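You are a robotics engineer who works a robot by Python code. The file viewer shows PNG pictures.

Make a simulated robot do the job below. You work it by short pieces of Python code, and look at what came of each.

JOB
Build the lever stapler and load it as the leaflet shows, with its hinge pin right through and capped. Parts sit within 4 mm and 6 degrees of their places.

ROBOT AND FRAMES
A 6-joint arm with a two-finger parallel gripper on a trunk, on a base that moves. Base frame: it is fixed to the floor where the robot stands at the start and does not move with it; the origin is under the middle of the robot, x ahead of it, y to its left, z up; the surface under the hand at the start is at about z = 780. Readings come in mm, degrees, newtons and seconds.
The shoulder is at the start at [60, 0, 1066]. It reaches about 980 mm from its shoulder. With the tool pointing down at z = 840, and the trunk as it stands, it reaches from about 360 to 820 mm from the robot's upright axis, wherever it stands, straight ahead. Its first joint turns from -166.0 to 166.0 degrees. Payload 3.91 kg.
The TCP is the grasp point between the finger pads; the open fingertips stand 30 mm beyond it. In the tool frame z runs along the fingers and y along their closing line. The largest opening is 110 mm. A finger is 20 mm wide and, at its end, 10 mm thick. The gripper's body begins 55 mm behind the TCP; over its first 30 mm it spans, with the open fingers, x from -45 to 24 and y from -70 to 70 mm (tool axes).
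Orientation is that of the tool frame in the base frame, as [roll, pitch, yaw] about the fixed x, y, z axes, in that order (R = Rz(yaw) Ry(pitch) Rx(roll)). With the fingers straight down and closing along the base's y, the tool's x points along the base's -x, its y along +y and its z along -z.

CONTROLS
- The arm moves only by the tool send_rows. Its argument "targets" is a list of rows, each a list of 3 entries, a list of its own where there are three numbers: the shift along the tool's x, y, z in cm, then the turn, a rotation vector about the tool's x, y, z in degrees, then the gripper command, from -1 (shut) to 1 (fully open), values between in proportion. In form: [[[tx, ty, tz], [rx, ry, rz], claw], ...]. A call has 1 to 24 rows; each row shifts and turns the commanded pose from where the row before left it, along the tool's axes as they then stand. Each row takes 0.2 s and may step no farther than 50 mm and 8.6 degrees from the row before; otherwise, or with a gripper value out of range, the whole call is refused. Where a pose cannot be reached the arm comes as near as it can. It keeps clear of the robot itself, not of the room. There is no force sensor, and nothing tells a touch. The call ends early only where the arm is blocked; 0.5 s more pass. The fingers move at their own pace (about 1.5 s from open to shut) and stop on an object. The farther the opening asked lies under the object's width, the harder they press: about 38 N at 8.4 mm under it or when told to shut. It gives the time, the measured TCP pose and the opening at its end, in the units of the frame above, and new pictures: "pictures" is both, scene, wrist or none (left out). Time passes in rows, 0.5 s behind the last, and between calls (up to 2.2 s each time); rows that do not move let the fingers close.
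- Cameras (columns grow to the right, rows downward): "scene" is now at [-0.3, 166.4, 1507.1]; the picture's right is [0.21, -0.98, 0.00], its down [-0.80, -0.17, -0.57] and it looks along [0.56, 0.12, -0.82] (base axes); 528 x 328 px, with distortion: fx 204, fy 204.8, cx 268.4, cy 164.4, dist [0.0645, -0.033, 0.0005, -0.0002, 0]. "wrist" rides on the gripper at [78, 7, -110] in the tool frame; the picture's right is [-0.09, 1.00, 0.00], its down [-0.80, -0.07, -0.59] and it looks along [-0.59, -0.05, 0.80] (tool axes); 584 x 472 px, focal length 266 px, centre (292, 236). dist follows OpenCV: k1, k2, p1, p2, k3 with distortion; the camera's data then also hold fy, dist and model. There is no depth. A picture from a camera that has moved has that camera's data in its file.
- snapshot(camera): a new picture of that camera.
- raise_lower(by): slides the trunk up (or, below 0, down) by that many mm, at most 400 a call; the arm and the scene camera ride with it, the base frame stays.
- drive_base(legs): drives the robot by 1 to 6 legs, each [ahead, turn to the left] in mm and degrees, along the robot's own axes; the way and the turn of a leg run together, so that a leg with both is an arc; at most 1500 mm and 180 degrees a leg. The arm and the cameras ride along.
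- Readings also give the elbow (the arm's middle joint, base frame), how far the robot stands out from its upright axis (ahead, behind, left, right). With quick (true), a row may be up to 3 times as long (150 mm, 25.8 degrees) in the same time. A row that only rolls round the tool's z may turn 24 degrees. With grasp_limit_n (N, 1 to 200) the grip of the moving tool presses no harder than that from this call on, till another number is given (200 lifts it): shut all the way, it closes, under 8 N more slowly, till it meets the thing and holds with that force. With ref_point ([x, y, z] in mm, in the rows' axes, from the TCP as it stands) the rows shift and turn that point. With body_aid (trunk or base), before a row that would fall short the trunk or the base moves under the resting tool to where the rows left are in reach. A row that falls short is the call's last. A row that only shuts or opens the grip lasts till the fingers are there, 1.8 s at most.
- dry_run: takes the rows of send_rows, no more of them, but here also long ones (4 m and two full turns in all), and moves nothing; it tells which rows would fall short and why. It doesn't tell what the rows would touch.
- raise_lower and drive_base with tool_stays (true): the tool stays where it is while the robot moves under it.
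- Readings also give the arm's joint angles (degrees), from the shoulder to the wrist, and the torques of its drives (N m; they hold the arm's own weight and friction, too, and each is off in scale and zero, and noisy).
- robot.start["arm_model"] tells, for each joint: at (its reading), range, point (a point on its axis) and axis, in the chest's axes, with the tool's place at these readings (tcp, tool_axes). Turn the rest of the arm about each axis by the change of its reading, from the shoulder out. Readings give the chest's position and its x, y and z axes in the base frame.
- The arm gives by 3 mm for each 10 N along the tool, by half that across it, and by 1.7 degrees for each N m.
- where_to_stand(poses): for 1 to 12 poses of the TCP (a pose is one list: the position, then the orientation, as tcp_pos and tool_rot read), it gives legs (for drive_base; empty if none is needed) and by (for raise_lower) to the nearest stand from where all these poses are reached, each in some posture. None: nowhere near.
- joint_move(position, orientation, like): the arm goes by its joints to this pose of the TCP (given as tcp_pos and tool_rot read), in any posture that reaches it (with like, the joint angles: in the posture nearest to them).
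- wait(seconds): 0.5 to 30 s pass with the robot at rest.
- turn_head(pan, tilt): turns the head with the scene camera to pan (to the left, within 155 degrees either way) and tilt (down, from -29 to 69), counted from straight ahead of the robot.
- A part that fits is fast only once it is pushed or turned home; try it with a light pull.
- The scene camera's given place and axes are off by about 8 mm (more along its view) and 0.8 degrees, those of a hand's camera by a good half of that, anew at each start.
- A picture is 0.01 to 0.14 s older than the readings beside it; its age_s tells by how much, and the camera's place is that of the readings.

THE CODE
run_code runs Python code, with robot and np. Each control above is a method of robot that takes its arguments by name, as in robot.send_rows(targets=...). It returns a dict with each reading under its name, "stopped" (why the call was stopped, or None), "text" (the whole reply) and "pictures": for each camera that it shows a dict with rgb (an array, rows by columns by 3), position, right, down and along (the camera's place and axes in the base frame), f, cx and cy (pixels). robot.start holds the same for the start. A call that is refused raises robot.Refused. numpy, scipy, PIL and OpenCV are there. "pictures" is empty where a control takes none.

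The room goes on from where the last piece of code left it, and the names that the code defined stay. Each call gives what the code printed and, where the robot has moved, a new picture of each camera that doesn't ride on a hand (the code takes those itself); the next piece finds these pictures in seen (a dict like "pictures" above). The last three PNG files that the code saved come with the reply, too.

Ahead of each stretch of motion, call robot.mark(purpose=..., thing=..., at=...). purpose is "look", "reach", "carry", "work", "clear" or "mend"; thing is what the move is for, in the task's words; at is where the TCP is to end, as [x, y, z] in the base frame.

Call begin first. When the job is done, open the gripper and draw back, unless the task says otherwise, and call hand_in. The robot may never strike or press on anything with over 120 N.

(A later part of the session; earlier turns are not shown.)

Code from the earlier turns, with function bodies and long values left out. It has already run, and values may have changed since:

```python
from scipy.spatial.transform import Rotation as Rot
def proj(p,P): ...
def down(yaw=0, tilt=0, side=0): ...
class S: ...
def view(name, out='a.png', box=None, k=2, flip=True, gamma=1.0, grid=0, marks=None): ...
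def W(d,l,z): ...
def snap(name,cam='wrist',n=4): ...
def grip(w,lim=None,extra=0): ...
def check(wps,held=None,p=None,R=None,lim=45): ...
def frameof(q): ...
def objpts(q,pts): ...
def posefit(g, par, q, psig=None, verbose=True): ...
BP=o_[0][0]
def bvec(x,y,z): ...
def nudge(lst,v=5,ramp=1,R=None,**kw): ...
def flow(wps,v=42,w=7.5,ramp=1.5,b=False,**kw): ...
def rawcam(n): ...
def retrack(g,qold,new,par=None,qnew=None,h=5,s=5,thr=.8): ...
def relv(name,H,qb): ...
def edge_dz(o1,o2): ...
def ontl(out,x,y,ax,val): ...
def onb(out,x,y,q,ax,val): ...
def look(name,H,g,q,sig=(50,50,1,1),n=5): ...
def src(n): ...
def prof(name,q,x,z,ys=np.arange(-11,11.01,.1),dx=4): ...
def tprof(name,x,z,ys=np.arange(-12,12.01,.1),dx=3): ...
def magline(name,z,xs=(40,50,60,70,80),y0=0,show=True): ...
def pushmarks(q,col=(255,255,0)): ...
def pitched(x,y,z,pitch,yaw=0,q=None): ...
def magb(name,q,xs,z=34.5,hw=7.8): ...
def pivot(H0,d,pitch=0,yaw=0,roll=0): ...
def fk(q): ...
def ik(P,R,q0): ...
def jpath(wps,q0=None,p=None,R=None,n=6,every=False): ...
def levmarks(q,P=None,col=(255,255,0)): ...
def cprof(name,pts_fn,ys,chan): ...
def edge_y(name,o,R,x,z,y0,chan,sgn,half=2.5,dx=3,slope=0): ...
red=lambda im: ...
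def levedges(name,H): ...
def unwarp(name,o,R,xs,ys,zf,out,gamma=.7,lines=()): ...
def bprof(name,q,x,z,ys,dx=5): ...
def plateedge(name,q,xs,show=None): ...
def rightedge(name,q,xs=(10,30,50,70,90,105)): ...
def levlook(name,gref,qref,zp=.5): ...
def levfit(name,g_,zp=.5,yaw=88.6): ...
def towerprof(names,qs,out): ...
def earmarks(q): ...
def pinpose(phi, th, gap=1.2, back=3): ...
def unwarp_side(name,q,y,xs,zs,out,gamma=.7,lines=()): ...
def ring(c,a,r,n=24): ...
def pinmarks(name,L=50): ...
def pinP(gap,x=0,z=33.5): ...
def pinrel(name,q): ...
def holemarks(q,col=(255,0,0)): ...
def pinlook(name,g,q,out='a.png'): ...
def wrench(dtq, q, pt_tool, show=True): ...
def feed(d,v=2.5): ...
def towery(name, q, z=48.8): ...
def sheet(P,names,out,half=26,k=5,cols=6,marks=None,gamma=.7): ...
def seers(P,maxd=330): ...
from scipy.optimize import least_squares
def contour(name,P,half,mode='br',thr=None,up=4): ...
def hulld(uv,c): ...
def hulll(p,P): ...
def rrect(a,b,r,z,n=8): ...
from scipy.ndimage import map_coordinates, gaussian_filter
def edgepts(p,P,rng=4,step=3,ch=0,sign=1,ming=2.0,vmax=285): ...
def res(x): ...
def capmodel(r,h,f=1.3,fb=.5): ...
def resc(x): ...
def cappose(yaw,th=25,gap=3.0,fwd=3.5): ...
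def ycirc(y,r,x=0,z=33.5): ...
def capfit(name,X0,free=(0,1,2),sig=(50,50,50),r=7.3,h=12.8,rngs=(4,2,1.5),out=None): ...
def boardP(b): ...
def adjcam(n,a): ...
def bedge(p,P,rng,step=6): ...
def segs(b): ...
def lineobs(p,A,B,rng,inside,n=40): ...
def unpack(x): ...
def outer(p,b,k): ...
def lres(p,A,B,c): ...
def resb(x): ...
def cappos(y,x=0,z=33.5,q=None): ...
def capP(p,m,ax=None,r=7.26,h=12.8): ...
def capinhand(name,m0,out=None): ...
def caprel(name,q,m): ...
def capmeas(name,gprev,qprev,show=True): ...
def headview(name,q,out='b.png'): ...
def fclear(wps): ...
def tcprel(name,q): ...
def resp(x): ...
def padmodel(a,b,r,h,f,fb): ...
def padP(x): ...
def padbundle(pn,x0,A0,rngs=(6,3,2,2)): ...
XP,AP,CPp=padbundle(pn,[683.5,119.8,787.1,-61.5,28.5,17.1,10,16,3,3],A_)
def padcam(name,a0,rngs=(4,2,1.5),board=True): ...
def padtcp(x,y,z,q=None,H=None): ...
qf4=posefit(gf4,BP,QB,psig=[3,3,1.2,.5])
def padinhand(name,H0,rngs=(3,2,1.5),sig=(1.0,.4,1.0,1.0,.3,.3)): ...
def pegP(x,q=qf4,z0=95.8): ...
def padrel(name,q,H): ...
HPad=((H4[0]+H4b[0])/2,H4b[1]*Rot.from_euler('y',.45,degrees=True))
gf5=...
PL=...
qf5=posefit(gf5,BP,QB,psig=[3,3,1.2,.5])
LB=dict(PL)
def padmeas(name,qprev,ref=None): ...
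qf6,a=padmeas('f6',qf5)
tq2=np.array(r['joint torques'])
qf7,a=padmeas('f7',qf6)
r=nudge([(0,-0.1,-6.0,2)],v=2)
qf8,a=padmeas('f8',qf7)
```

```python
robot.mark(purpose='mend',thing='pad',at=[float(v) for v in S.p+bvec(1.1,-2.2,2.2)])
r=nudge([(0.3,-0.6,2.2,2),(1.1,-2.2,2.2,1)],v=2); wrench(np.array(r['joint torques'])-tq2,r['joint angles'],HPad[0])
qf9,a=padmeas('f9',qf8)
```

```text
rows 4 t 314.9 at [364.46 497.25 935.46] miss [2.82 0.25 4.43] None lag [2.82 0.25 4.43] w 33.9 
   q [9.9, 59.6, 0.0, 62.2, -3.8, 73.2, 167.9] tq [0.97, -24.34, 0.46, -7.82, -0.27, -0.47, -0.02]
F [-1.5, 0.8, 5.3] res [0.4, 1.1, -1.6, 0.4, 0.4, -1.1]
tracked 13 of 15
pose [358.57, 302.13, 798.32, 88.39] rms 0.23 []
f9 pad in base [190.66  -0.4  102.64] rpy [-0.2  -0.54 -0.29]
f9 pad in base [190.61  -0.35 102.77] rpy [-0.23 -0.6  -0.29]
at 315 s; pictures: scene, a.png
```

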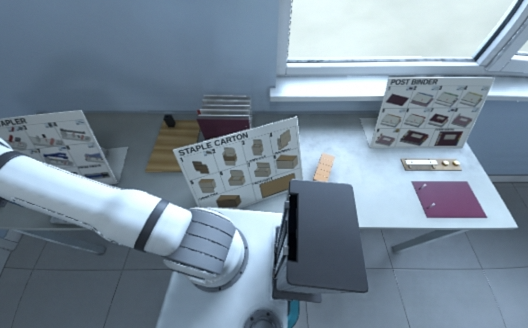

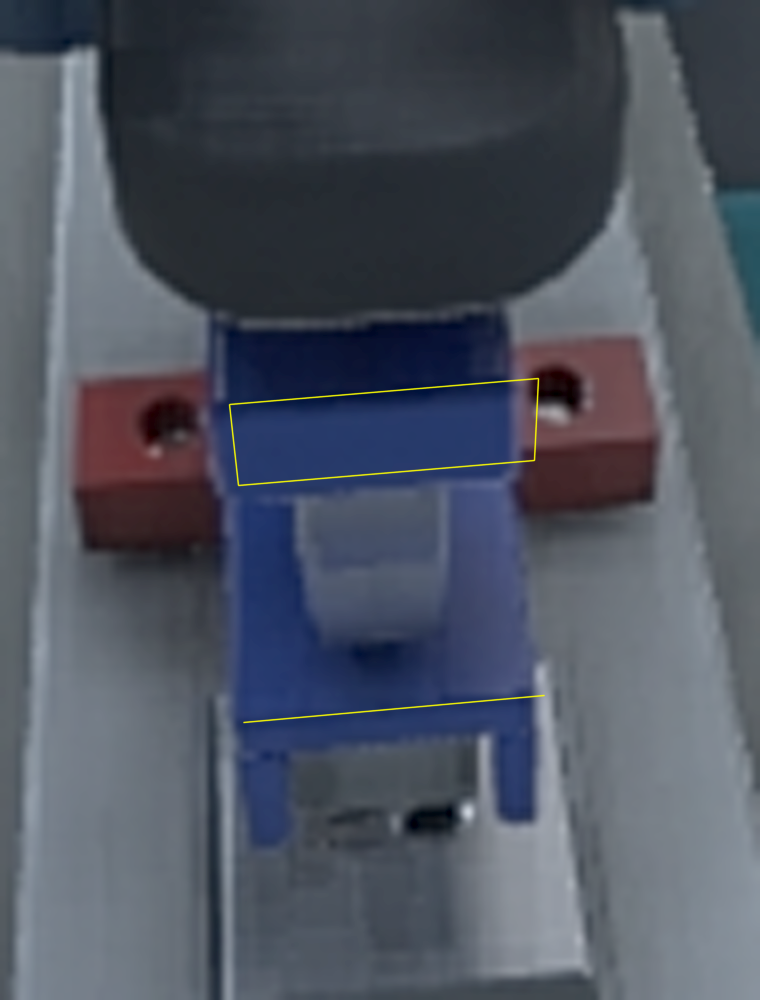

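```python
def handle(name,q,show=True):
    # y of the handle's sides at its end face, and the image position of the end face's edges (as z for a fixed x)
    p=rawcam(name); o,R=frameof(q); rgb=p['rgb'].astype(float); ch=gaussian_filter(rgb[...,2]-rgb[...,0],.5); B=gaussian_filter(rgb[...,2],.5)
    def prof(im,P): uv=proj(p,o+R.apply(P)); return map_coordinates(im,[uv[:,1],uv[:,0]],order=3)
    ys=np.arange(-17,17,.05); v=np.mean([prof(ch,np.array([[LB['le'],y,z] for y in ys])) for z in np.arange(87,94,.5)],0); g=np.gradient(gaussian_filter(v,4))
    ya=ys[ys<0][g[ys<0].argmax()]; yb=ys[ys>0][g[ys>0].argmin()]; yc=(ya+yb)/2
    zs=np.arange(60,102,.05); v=np.mean([prof(ch,np.array([[LB['le'],yc+y,z] for z in zs])) for y in np.arange(-3,3.1,.5)],0); g=np.gradient(gaussian_filter(v,4)); m=(zs>68)&(zs<90); zb=zs[m][g[m].argmax()]
    if show: print(name,'handle y',round(yc,2),'width',round(yb-ya,2),'lower edge z',round(zb,2))
    return yc,zb
for n,q in (('f4',qf4),('f5',qf5),('f6',qf6),('f7',qf7),('f8',qf8),('f9',qf9)): handle(n,q)
r=nudge([(0.0,0,3.0,2)],v=2); wrench(np.array(r['joint torques'])-tq2,r['joint angles'],HPad[0])
qf10,a=padmeas('f10',qf9); handle('f10',qf10)
```

```text
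f4 handle y -0.77 width 22.05 lower edge z 85.15
f5 handle y -0.32 width 21.85 lower edge z 85.75
f6 handle y -0.32 width 21.55 lower edge z 85.9
f7 handle y -0.25 width 21.5 lower edge z 85.8
f8 handle y -0.42 width 21.45 lower edge z 84.35
f9 handle y -1.75 width 21.6 lower edge z 84.0
rows 3 t 315.6 at [365.02 497.75 935.76] miss [3.38 0.75 1.73] None lag [3.38 0.75 1.73] w 33.9 
   q [10.0, 59.5, 0.0, 62.3, -3.8, 73.1, 167.9] tq [0.51, -27.6, 0.42, -7.84, -0.32, 0.31, 0.03]
F [0.6, -0.1, 0.2] res [-0.5, 0.1, -0.1, -0.4, 0.0, 0.0]
tracked 13 of 15
pose [358.31, 301.8, 798.03, 88.38] rms 0.22 []
f10 pad in base [191.58  -1.18 103.22] rpy [-0.2  -0.65 -0.27]
f10 pad in base [191.63  -1.09 103.58] rpy [-0.24 -0.74 -0.26]
f10 handle y -0.65 width 21.7 lower edge z 84.55
at 316 s; pictures: scene, a.png
```

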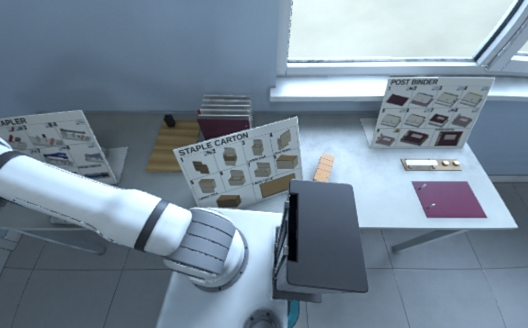

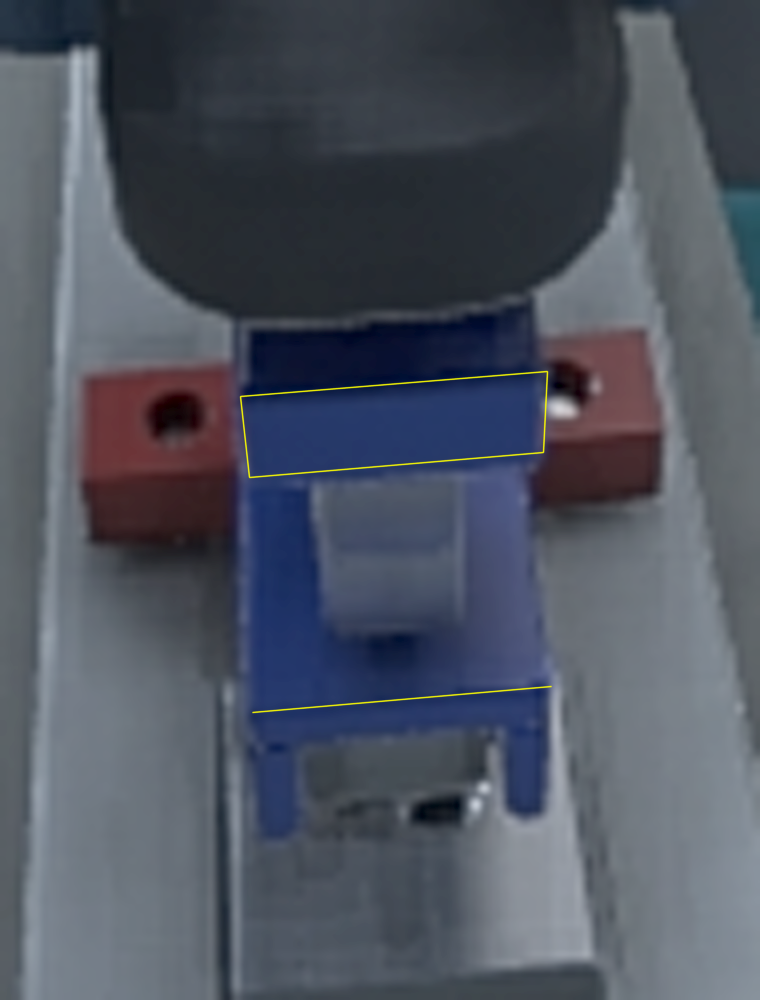

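```python
robot.mark(purpose='work',thing='pad',at=[float(v) for v in S.p+bvec(0,0,-8)])
r=nudge([(-0.1,0.1,-4.0,1.5)],v=1.5); wrench(np.array(r['joint torques'])-tq2,r['joint angles'],HPad[0])
qf11,a=padmeas('f11',qf10); handle('f11',qf11)
```

```text
rows 4 t 316.7 at [364.95 497.19 933.87] miss [3.42 0.29 3.84] None lag [3.42 0.29 3.84] w 33.9 
   q [10.0, 59.6, 0.0, 62.5, -3.8, 72.8, 167.9] tq [0.7, -27.27, 0.58, -8.4, -0.27, 0.28, 0.07]
F [0.4, 0.0, 0.2] res [0.1, 1.0, -1.3, 0.1, 0.4, 0.8]
tracked 11 of 15
pose [358.67, 302.1, 799.56, 88.5] rms 0.23 []
f11 pad in base [190.64  -1.15  99.81] rpy [-0.16 -0.54 -0.33]
f11 pad in base [190.48  -1.14 100.04] rpy [-0.18 -0.69 -0.34]
f11 handle y -1.17 width 21.45 lower edge z 85.15
at 317 s; pictures: scene, a.png
```

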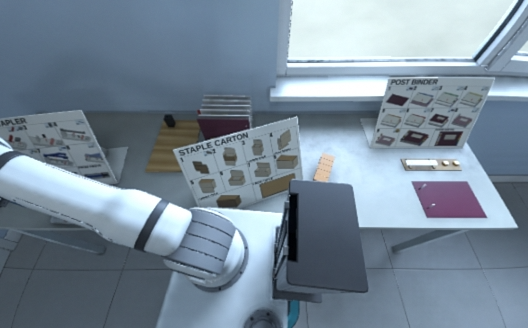

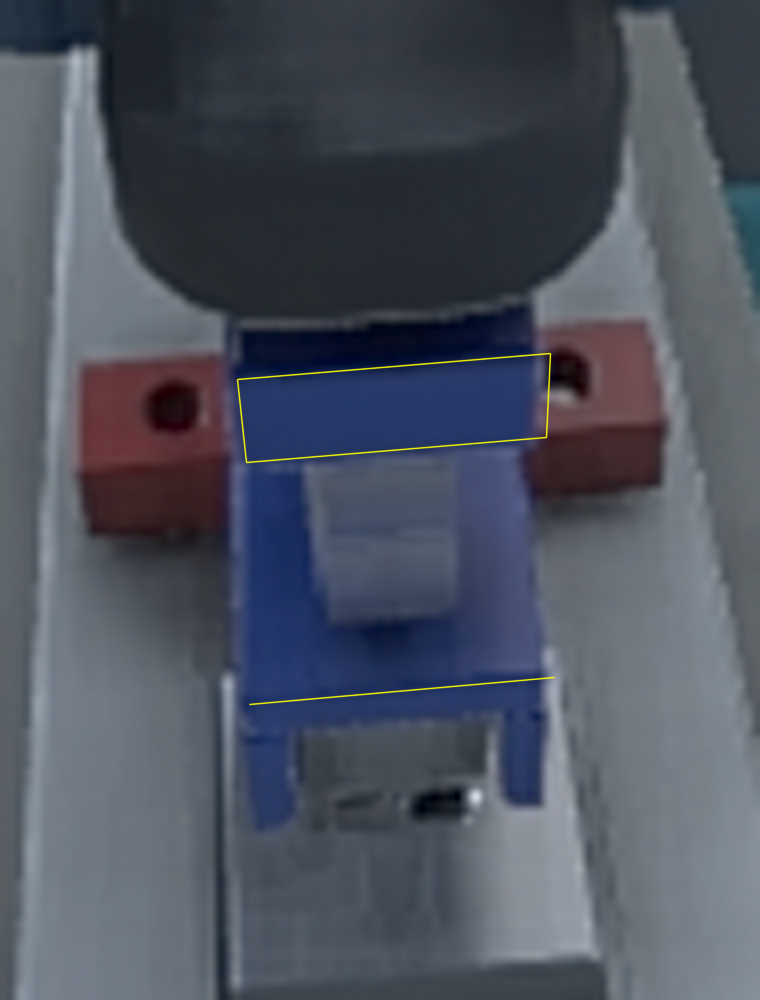

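```python
r=nudge([(0.2,0.7,-6.5,1.5)],v=1.5); wrench(np.array(r['joint torques'])-tq2,r['joint angles'],HPad[0])
qf12,a=padmeas('f12',qf11); handle('f12',qf12); H12,_,_=padinhand('f12',HPad)
```

```text
rows 6 t 318.1 at [363.43 497.41 928.89] miss [2.59 0.28 5.36] None lag [2.59 0.28 5.36] w 33.9 
   q [9.8, 60.0, 0.0, 62.4, -4.1, 72.6, 168.2] tq [-0.25, -23.11, 0.48, -6.1, 0.16, 0.0, 0.08]
F [0.6, -1.6, 6.9] res [0.1, 0.5, -0.7, 0.2, 0.2, 1.2]
tracked 11 of 15
pose [358.19, 302.59, 798.36, 88.4] rms 0.26 []
f12 pad in base [190.33   0.03  96.03] rpy [-0.49 -0.51 -0.22]
f12 pad in base [190.44   0.05  96.48] rpy [-0.51 -0.6  -0.21]
f12 handle y -0.15 width 21.4 lower edge z 85.05
f12 pad in tool [ 5.22 -0.07 33.79] d [ 0.39  0.02 -0.67  0.91 -0.06  0.13] sd 0.35 175
at 318 s; pictures: scene, a.png
```

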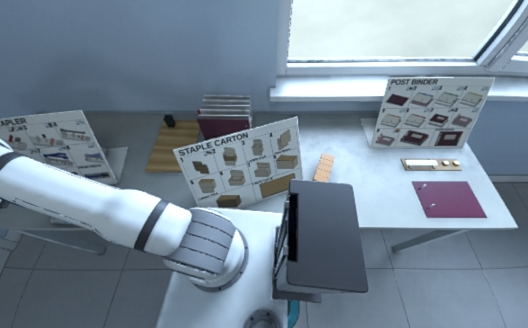

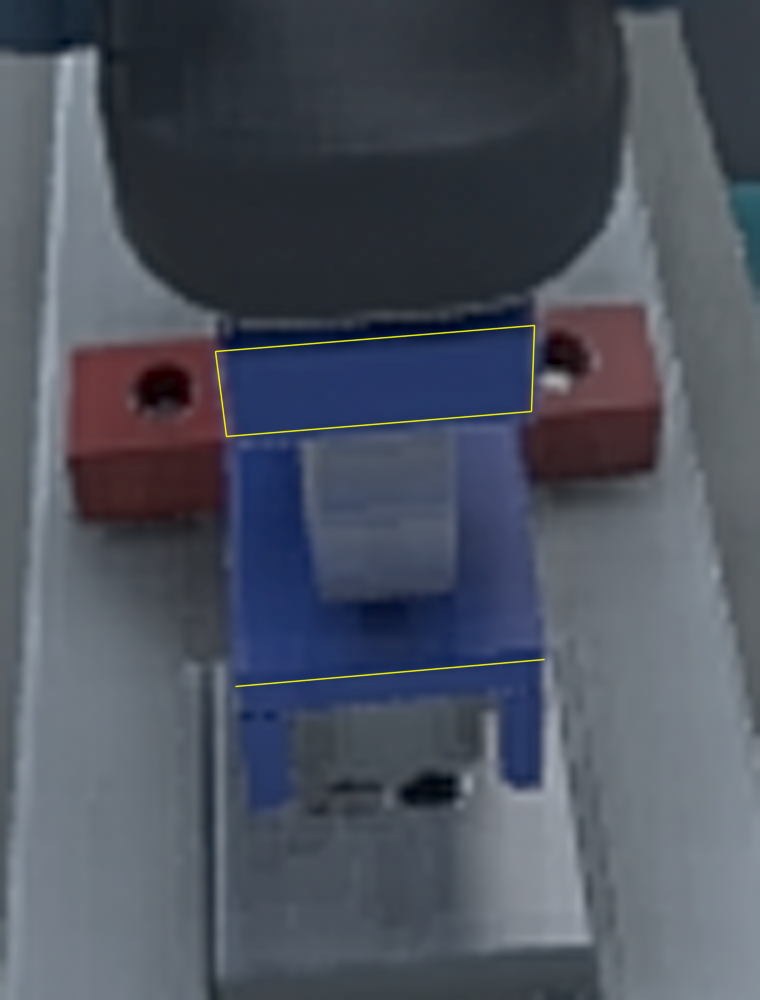

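```python
r=nudge([(0,-0.2,-4.5,1.5)],v=1.5); wrench(np.array(r['joint torques'])-tq2,r['joint angles'],HPad[0])
qf13,a=padmeas('f13',qf12); handle('f13',qf13); H13,_,_=padinhand('f13',HPad)
```

```text
rows 5 t 319.3 at [362.85 496.78 929.32] miss [ 1.81 -0.34 10.29] None lag [ 1.81 -0.34 10.29] w 33.9 
   q [9.8, 60.4, 0.0, 61.8, -4.0, 73.0, 168.1] tq [0.74, -18.57, 0.44, -4.59, 0.12, -1.05, -0.01]
F [-1.5, -0.0, 15.2] res [1.3, 0.0, -0.2, 1.2, 0.0, -0.8]
tracked 11 of 15
pose [357.23, 301.24, 799.08, 88.35] rms 0.28 []
f13 pad in base [190.89  -0.11  95.77] rpy [-0.42 -0.22 -0.26]
f13 pad in base [190.86  -0.06  96.17] rpy [-0.45 -0.37 -0.25]
f13 handle y -0.25 width 21.6 lower edge z 83.8
f13 pad in tool [ 5.22 -0.07 33.79] d [ 0.39  0.02 -0.67  0.89 -0.05  0.13] sd 0.35 175
at 319 s; pictures: scene, a.png
```

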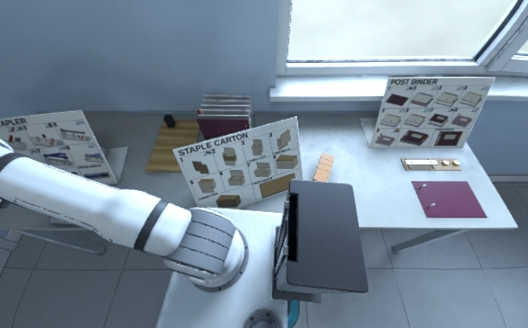

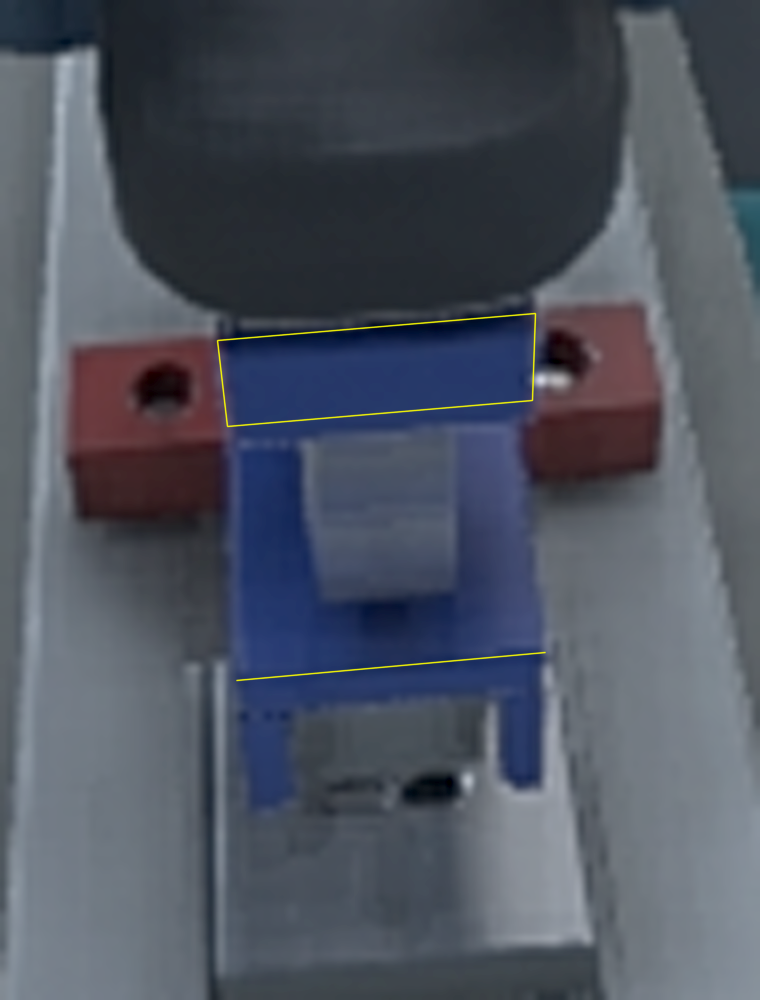

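```python
r=nudge([(0,0,7.0,3),(-0.6,0,10.5,1.5)],v=3); wrench(np.array(r['joint torques'])-tq2,r['joint angles'],HPad[0])
qf14,a=padmeas('f14',qf13); handle('f14',qf14)
```

```text
rows 6 t 320.8 at [363.88 496.65 931.59] miss [2.86 0.13 2.06] None lag [2.86 0.13 2.06] w 33.9 
   q [10.0, 59.6, 0.0, 62.9, -3.7, 72.2, 167.9] tq [0.85, -30.25, 0.39, -9.26, -0.26, 0.41, -0.03]
F [0.1, 0.0, -3.8] res [0.7, 0.2, -0.4, 0.6, 0.1, -1.2]
tracked 11 of 15
pose [357.92, 301.19, 799.51, 88.39] rms 0.24 []
f14 pad in base [191.19  -0.48  97.55] rpy [-0.23 -0.85 -0.32]
f14 pad in base [191.15  -0.47  97.93] rpy [-0.24 -0.99 -0.33]
f14 handle y -0.65 width 21.6 lower edge z 85.25
at 321 s; pictures: scene, a.png
```

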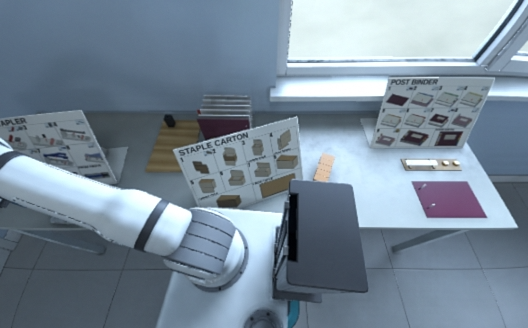

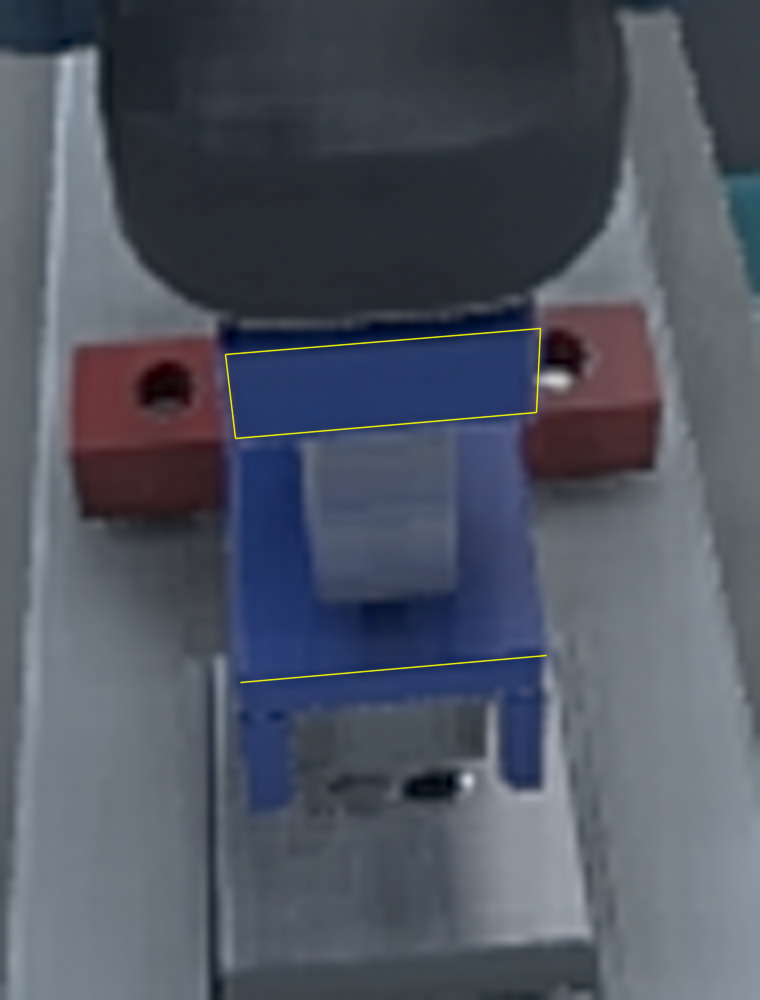

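```python
r=nudge([(0.3,0.2,-3.6,2)],v=2); wrench(np.array(r['joint torques'])-tq2,r['joint angles'],HPad[0])
Pend=S.p+bvec(-10,25,70)
robot.mark(purpose='clear',thing='pad',at=[float(v) for v in Pend])
grip(56)
wps=[(S.p+[0,0,25],None,60,15),(Pend,None,70)]
jpath(wps)
flow(wps,v=30,b=False)
snap('f15',n=8); view('f15','a.png',k=2,gamma=.8); view('f15','b.png',box=(230,30,400,260),k=5,gamma=.7)
```

```text
rows 3 t 321.5 at [364.75 498.06 928.75] miss [3.92 1.23 2.82] None lag [3.92 1.23 2.82] w 33.9 
   q [10.0, 59.9, 0.0, 62.5, -3.8, 72.5, 167.9] tq [0.34, -27.49, 0.4, -8.3, -0.32, 0.18, 0.03]
F [-0.0, -0.1, 0.2] res [-0.7, 0.6, -0.7, -0.7, 0.2, 0.0]
t 322.3 tcp [181.6 587.4 929.5] rot [179.9, 15.3, 107.3] w 55.7 stopped None
   err [2.18 0.17 3.57] [ 0.32 -0.12 -0.08] q [10.0, 59.8, 0.0, 62.7, -3.8, 72.4, 168.0] tq [0.85, -27.08, 0.46, -8.23, -0.27, 0.27, -0.02]
[10, 58, 0, 62, -4, 75, 168] 0.0
[8, 53, 0, 66, -3, 76, 170] 0.0
rows 5 t 324.3 at [338.06 488.36 997.02] miss [2.57 0.63 1.09] None lag [2.57 0.63 1.09] w 69.6 
   q [8.1, 52.5, 0.0, 66.2, -3.0, 76.7, 169.2] tq [0.8, -26.12, 0.54, -8.5, -0.25, 0.29, -0.03]
at 324 s; pictures: scene, a.png, b.png
```

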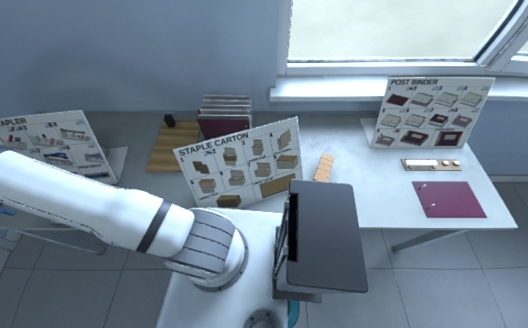

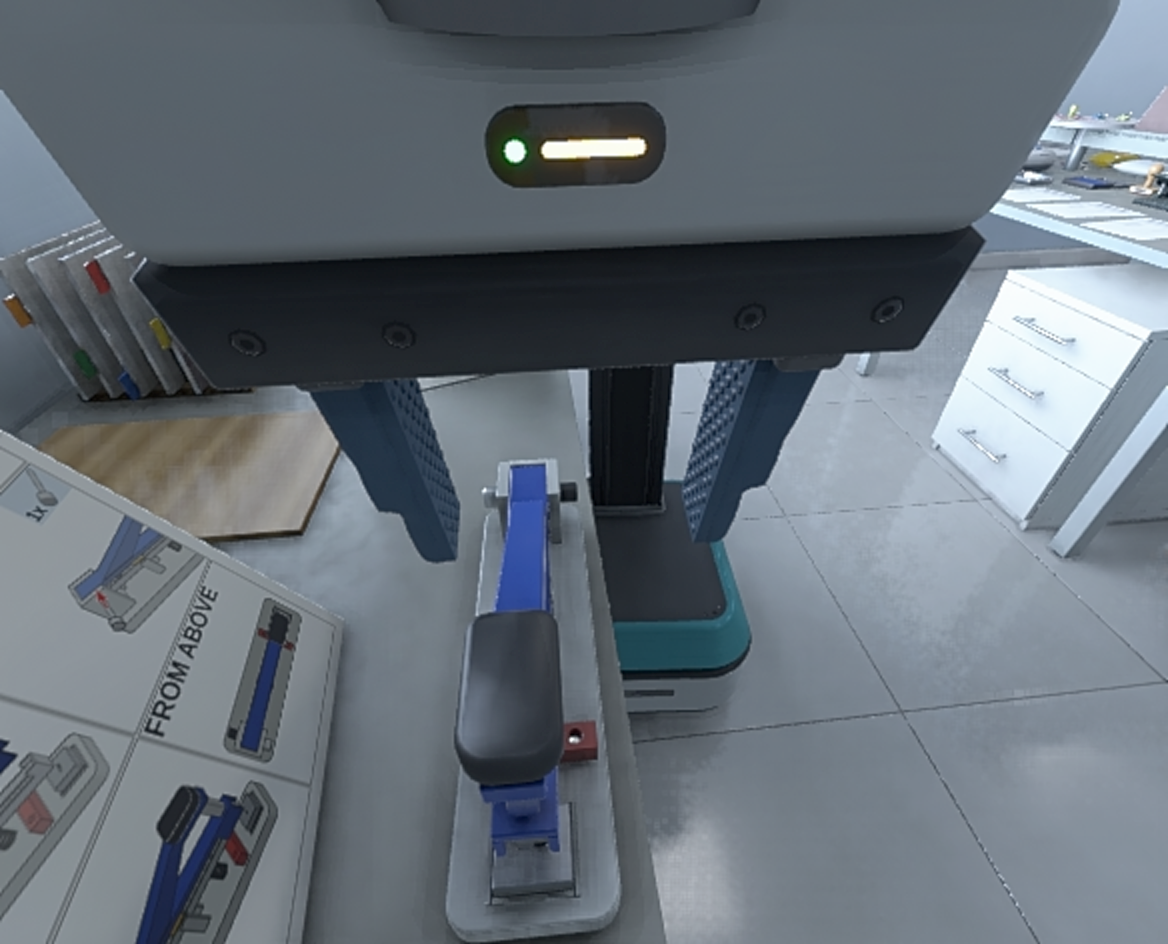

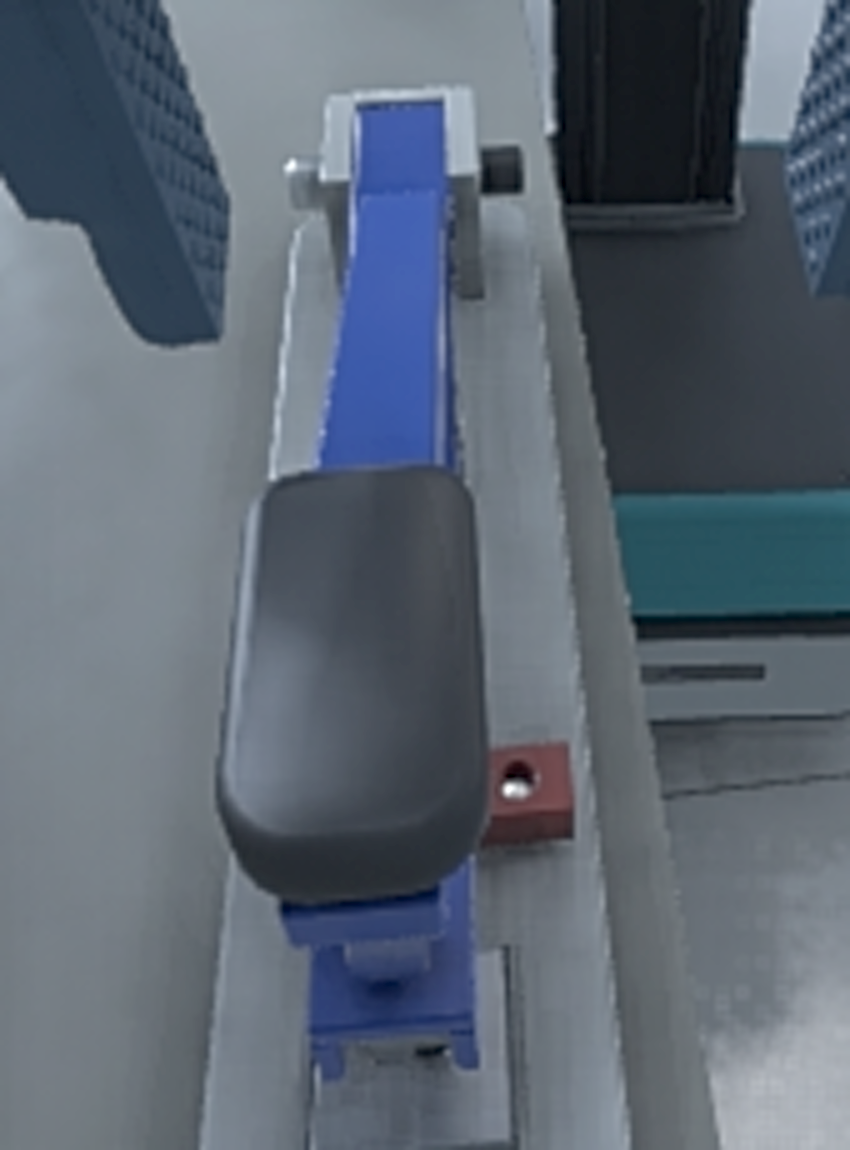

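```python
Pend=W(235,470,1030); Rend=down(-55,15)
wps=[(Pend,Rend,100)]; jpath(wps); check(wps,lim=80)
robot.mark(purpose='clear',thing='stapler',at=[float(v) for v in Pend])
flow(wps,v=35,b=False)
snap('f16',n=8); view('f16','a.png',k=2,gamma=.8,marks=None)
```

```text
[-2, 44, 0, 76, -5, 74, 163] 0.0
clear: {} L 653 686
rows 5 t 325.7 at [ 239.08  472.12 1031.68] miss [4.08 2.12 1.68] [-0.01 -0.15 -0.48] lag [4.08 2.12 1.68] w 99.6 
   q [-1.5, 44.5, 0.0, 76.0, -5.2, 73.8, 162.6] tq [1.13, -24.11, 0.39, -8.5, -0.2, 0.27, 0.02]
at 326 s; pictures: scene, a.png
```

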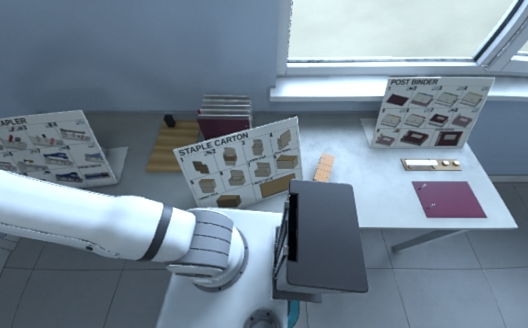

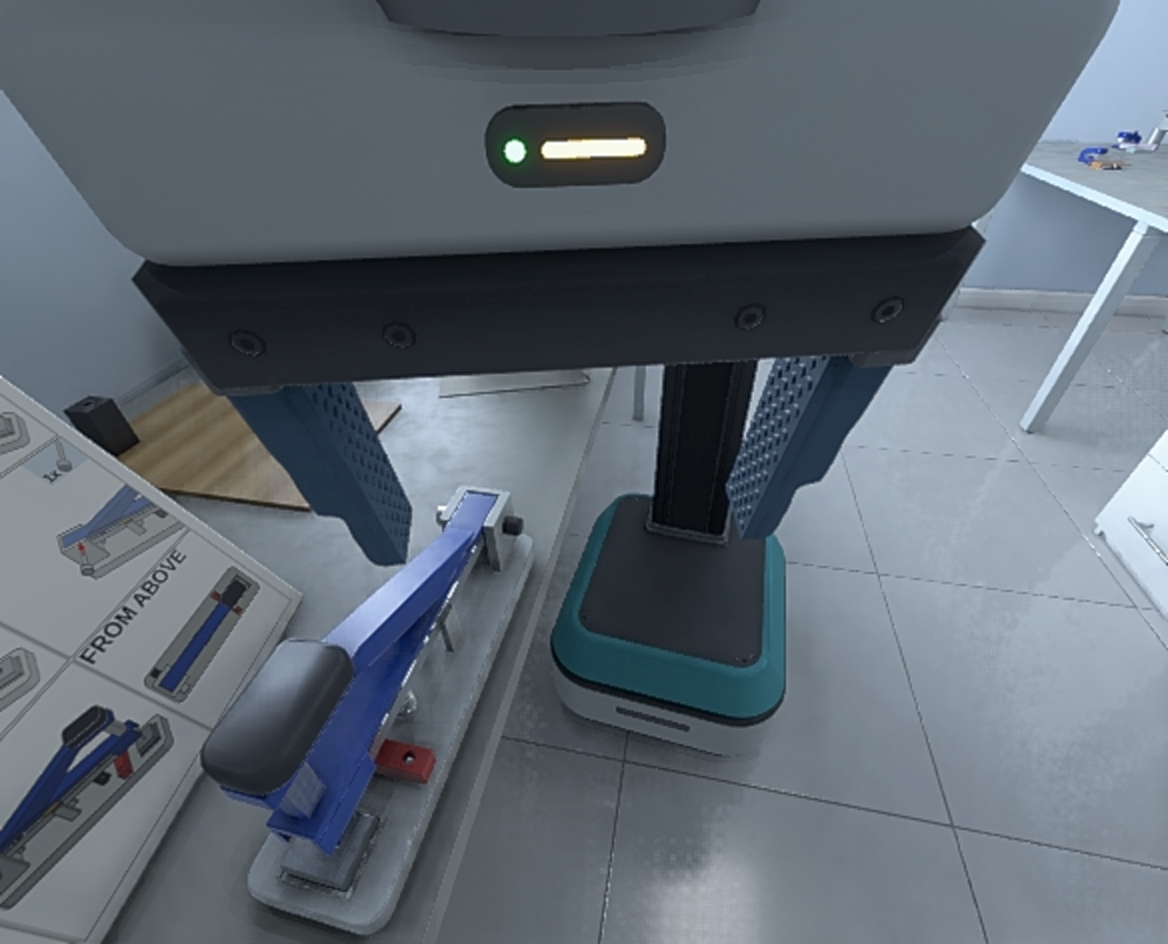

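```python
q0=[357.9,301.8,798.8,88.35]
for n in ('f15','f16'):
    g=retrack(gf5,qf5,n,qnew=q0,s=6,thr=.75); g=[x for x in g if '-32.6' not in x[3] and '-21.95' not in x[3]]
    q=posefit(g,BP,q0,psig=[1.5,1.5,1,.2]) if len(g)>=4 else q0
    p=rawcam(n); M=padmodel(*XP[4:10]); x=np.array([190.8,-.3,96.0,0])
    def PP(x): return objpts(q,Rot.from_euler('z',x[3],degrees=True).apply(M)+x[:3])
    for rng in (4,2):
        c=edgepts(p,PP(x),rng,step=1.5,ch=2,ming=4)
        x=least_squares(lambda x:np.r_[hulld(proj(p,PP(x)),c)/np.sqrt(len(c)/20)/.3,(x[2]-96)/2],x,loss='cauchy').x
    print(n,'pad x,y,z,yaw',x)
view('e5','a.png',box=(110,50,230,110),k=10,gamma=.7)
view('f16','b.png',box=(310,0,500,240),k=4,gamma=.7)
view('e14','c.png',box=(0,120,340,230),k=4,gamma=.6)
```

```text
tracked 11 of 15
pose [357.07, 302.47, 799.1, 88.27] rms 0.34 [('xi,-ti,th', [0.9, -0.1])]
f15 pad x,y,z,yaw [190.74  -0.56  94.72  -1.14]
tracked 6 of 15
pose [356.09, 303.05, 799.4, 88.25] rms 0.25 []
f16 pad x,y,z,yaw [190.69  -3.57  93.17   0.18]
at 326 s; pictures: a.png, b.png, c.png
```

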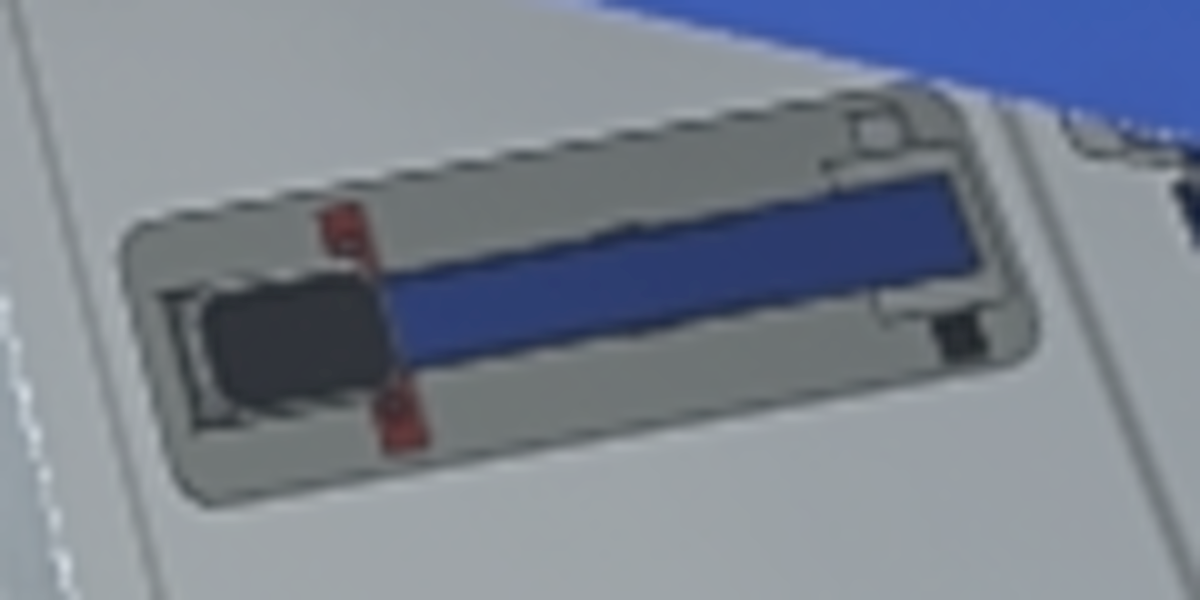

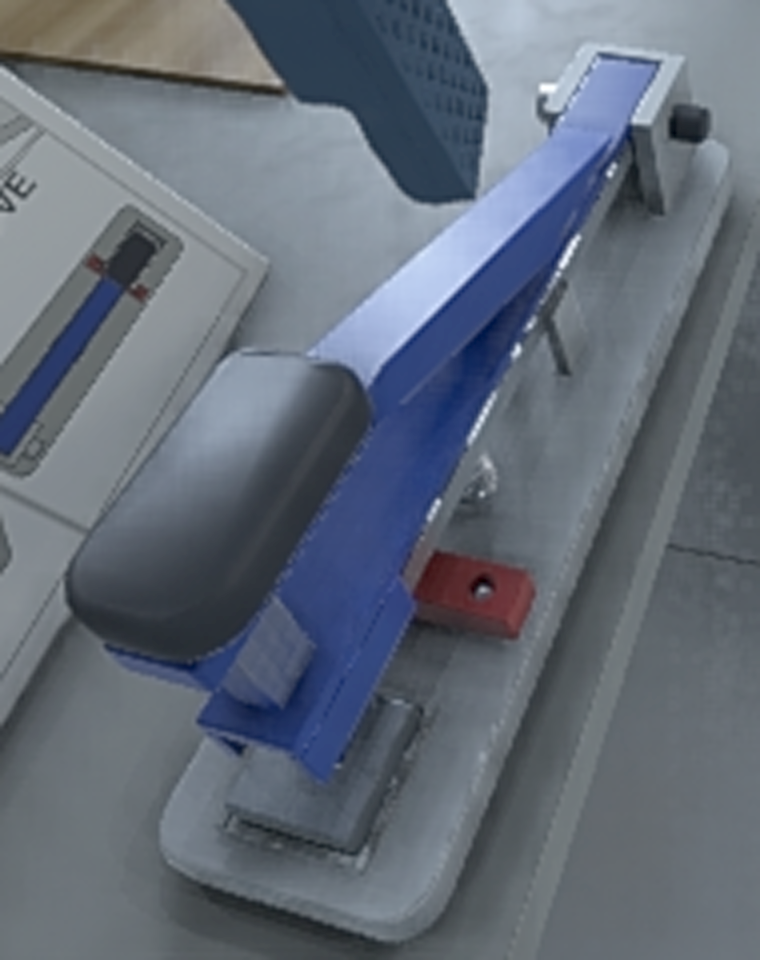

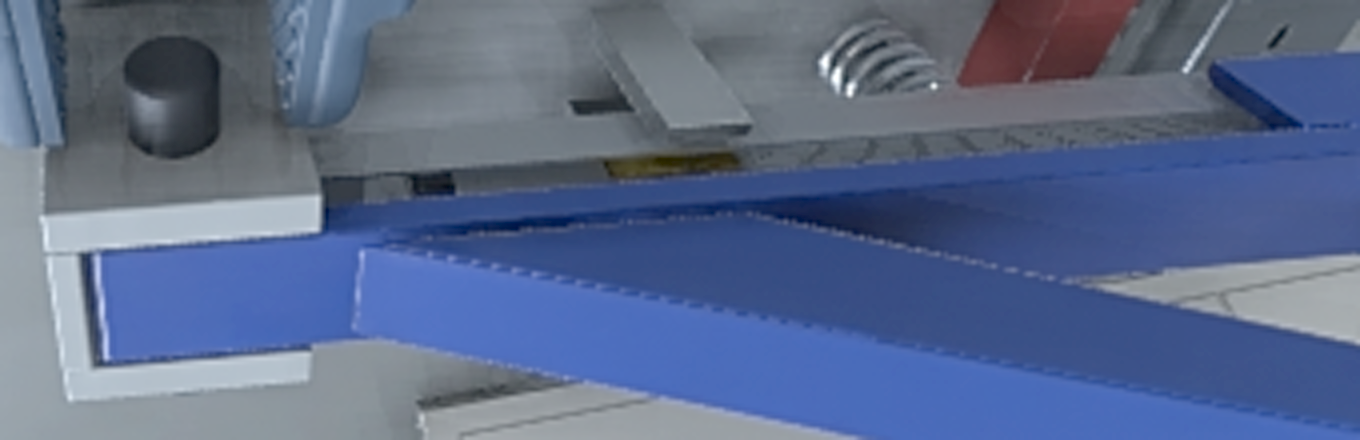

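Request:
hand_in()

```text
Handed in.
```

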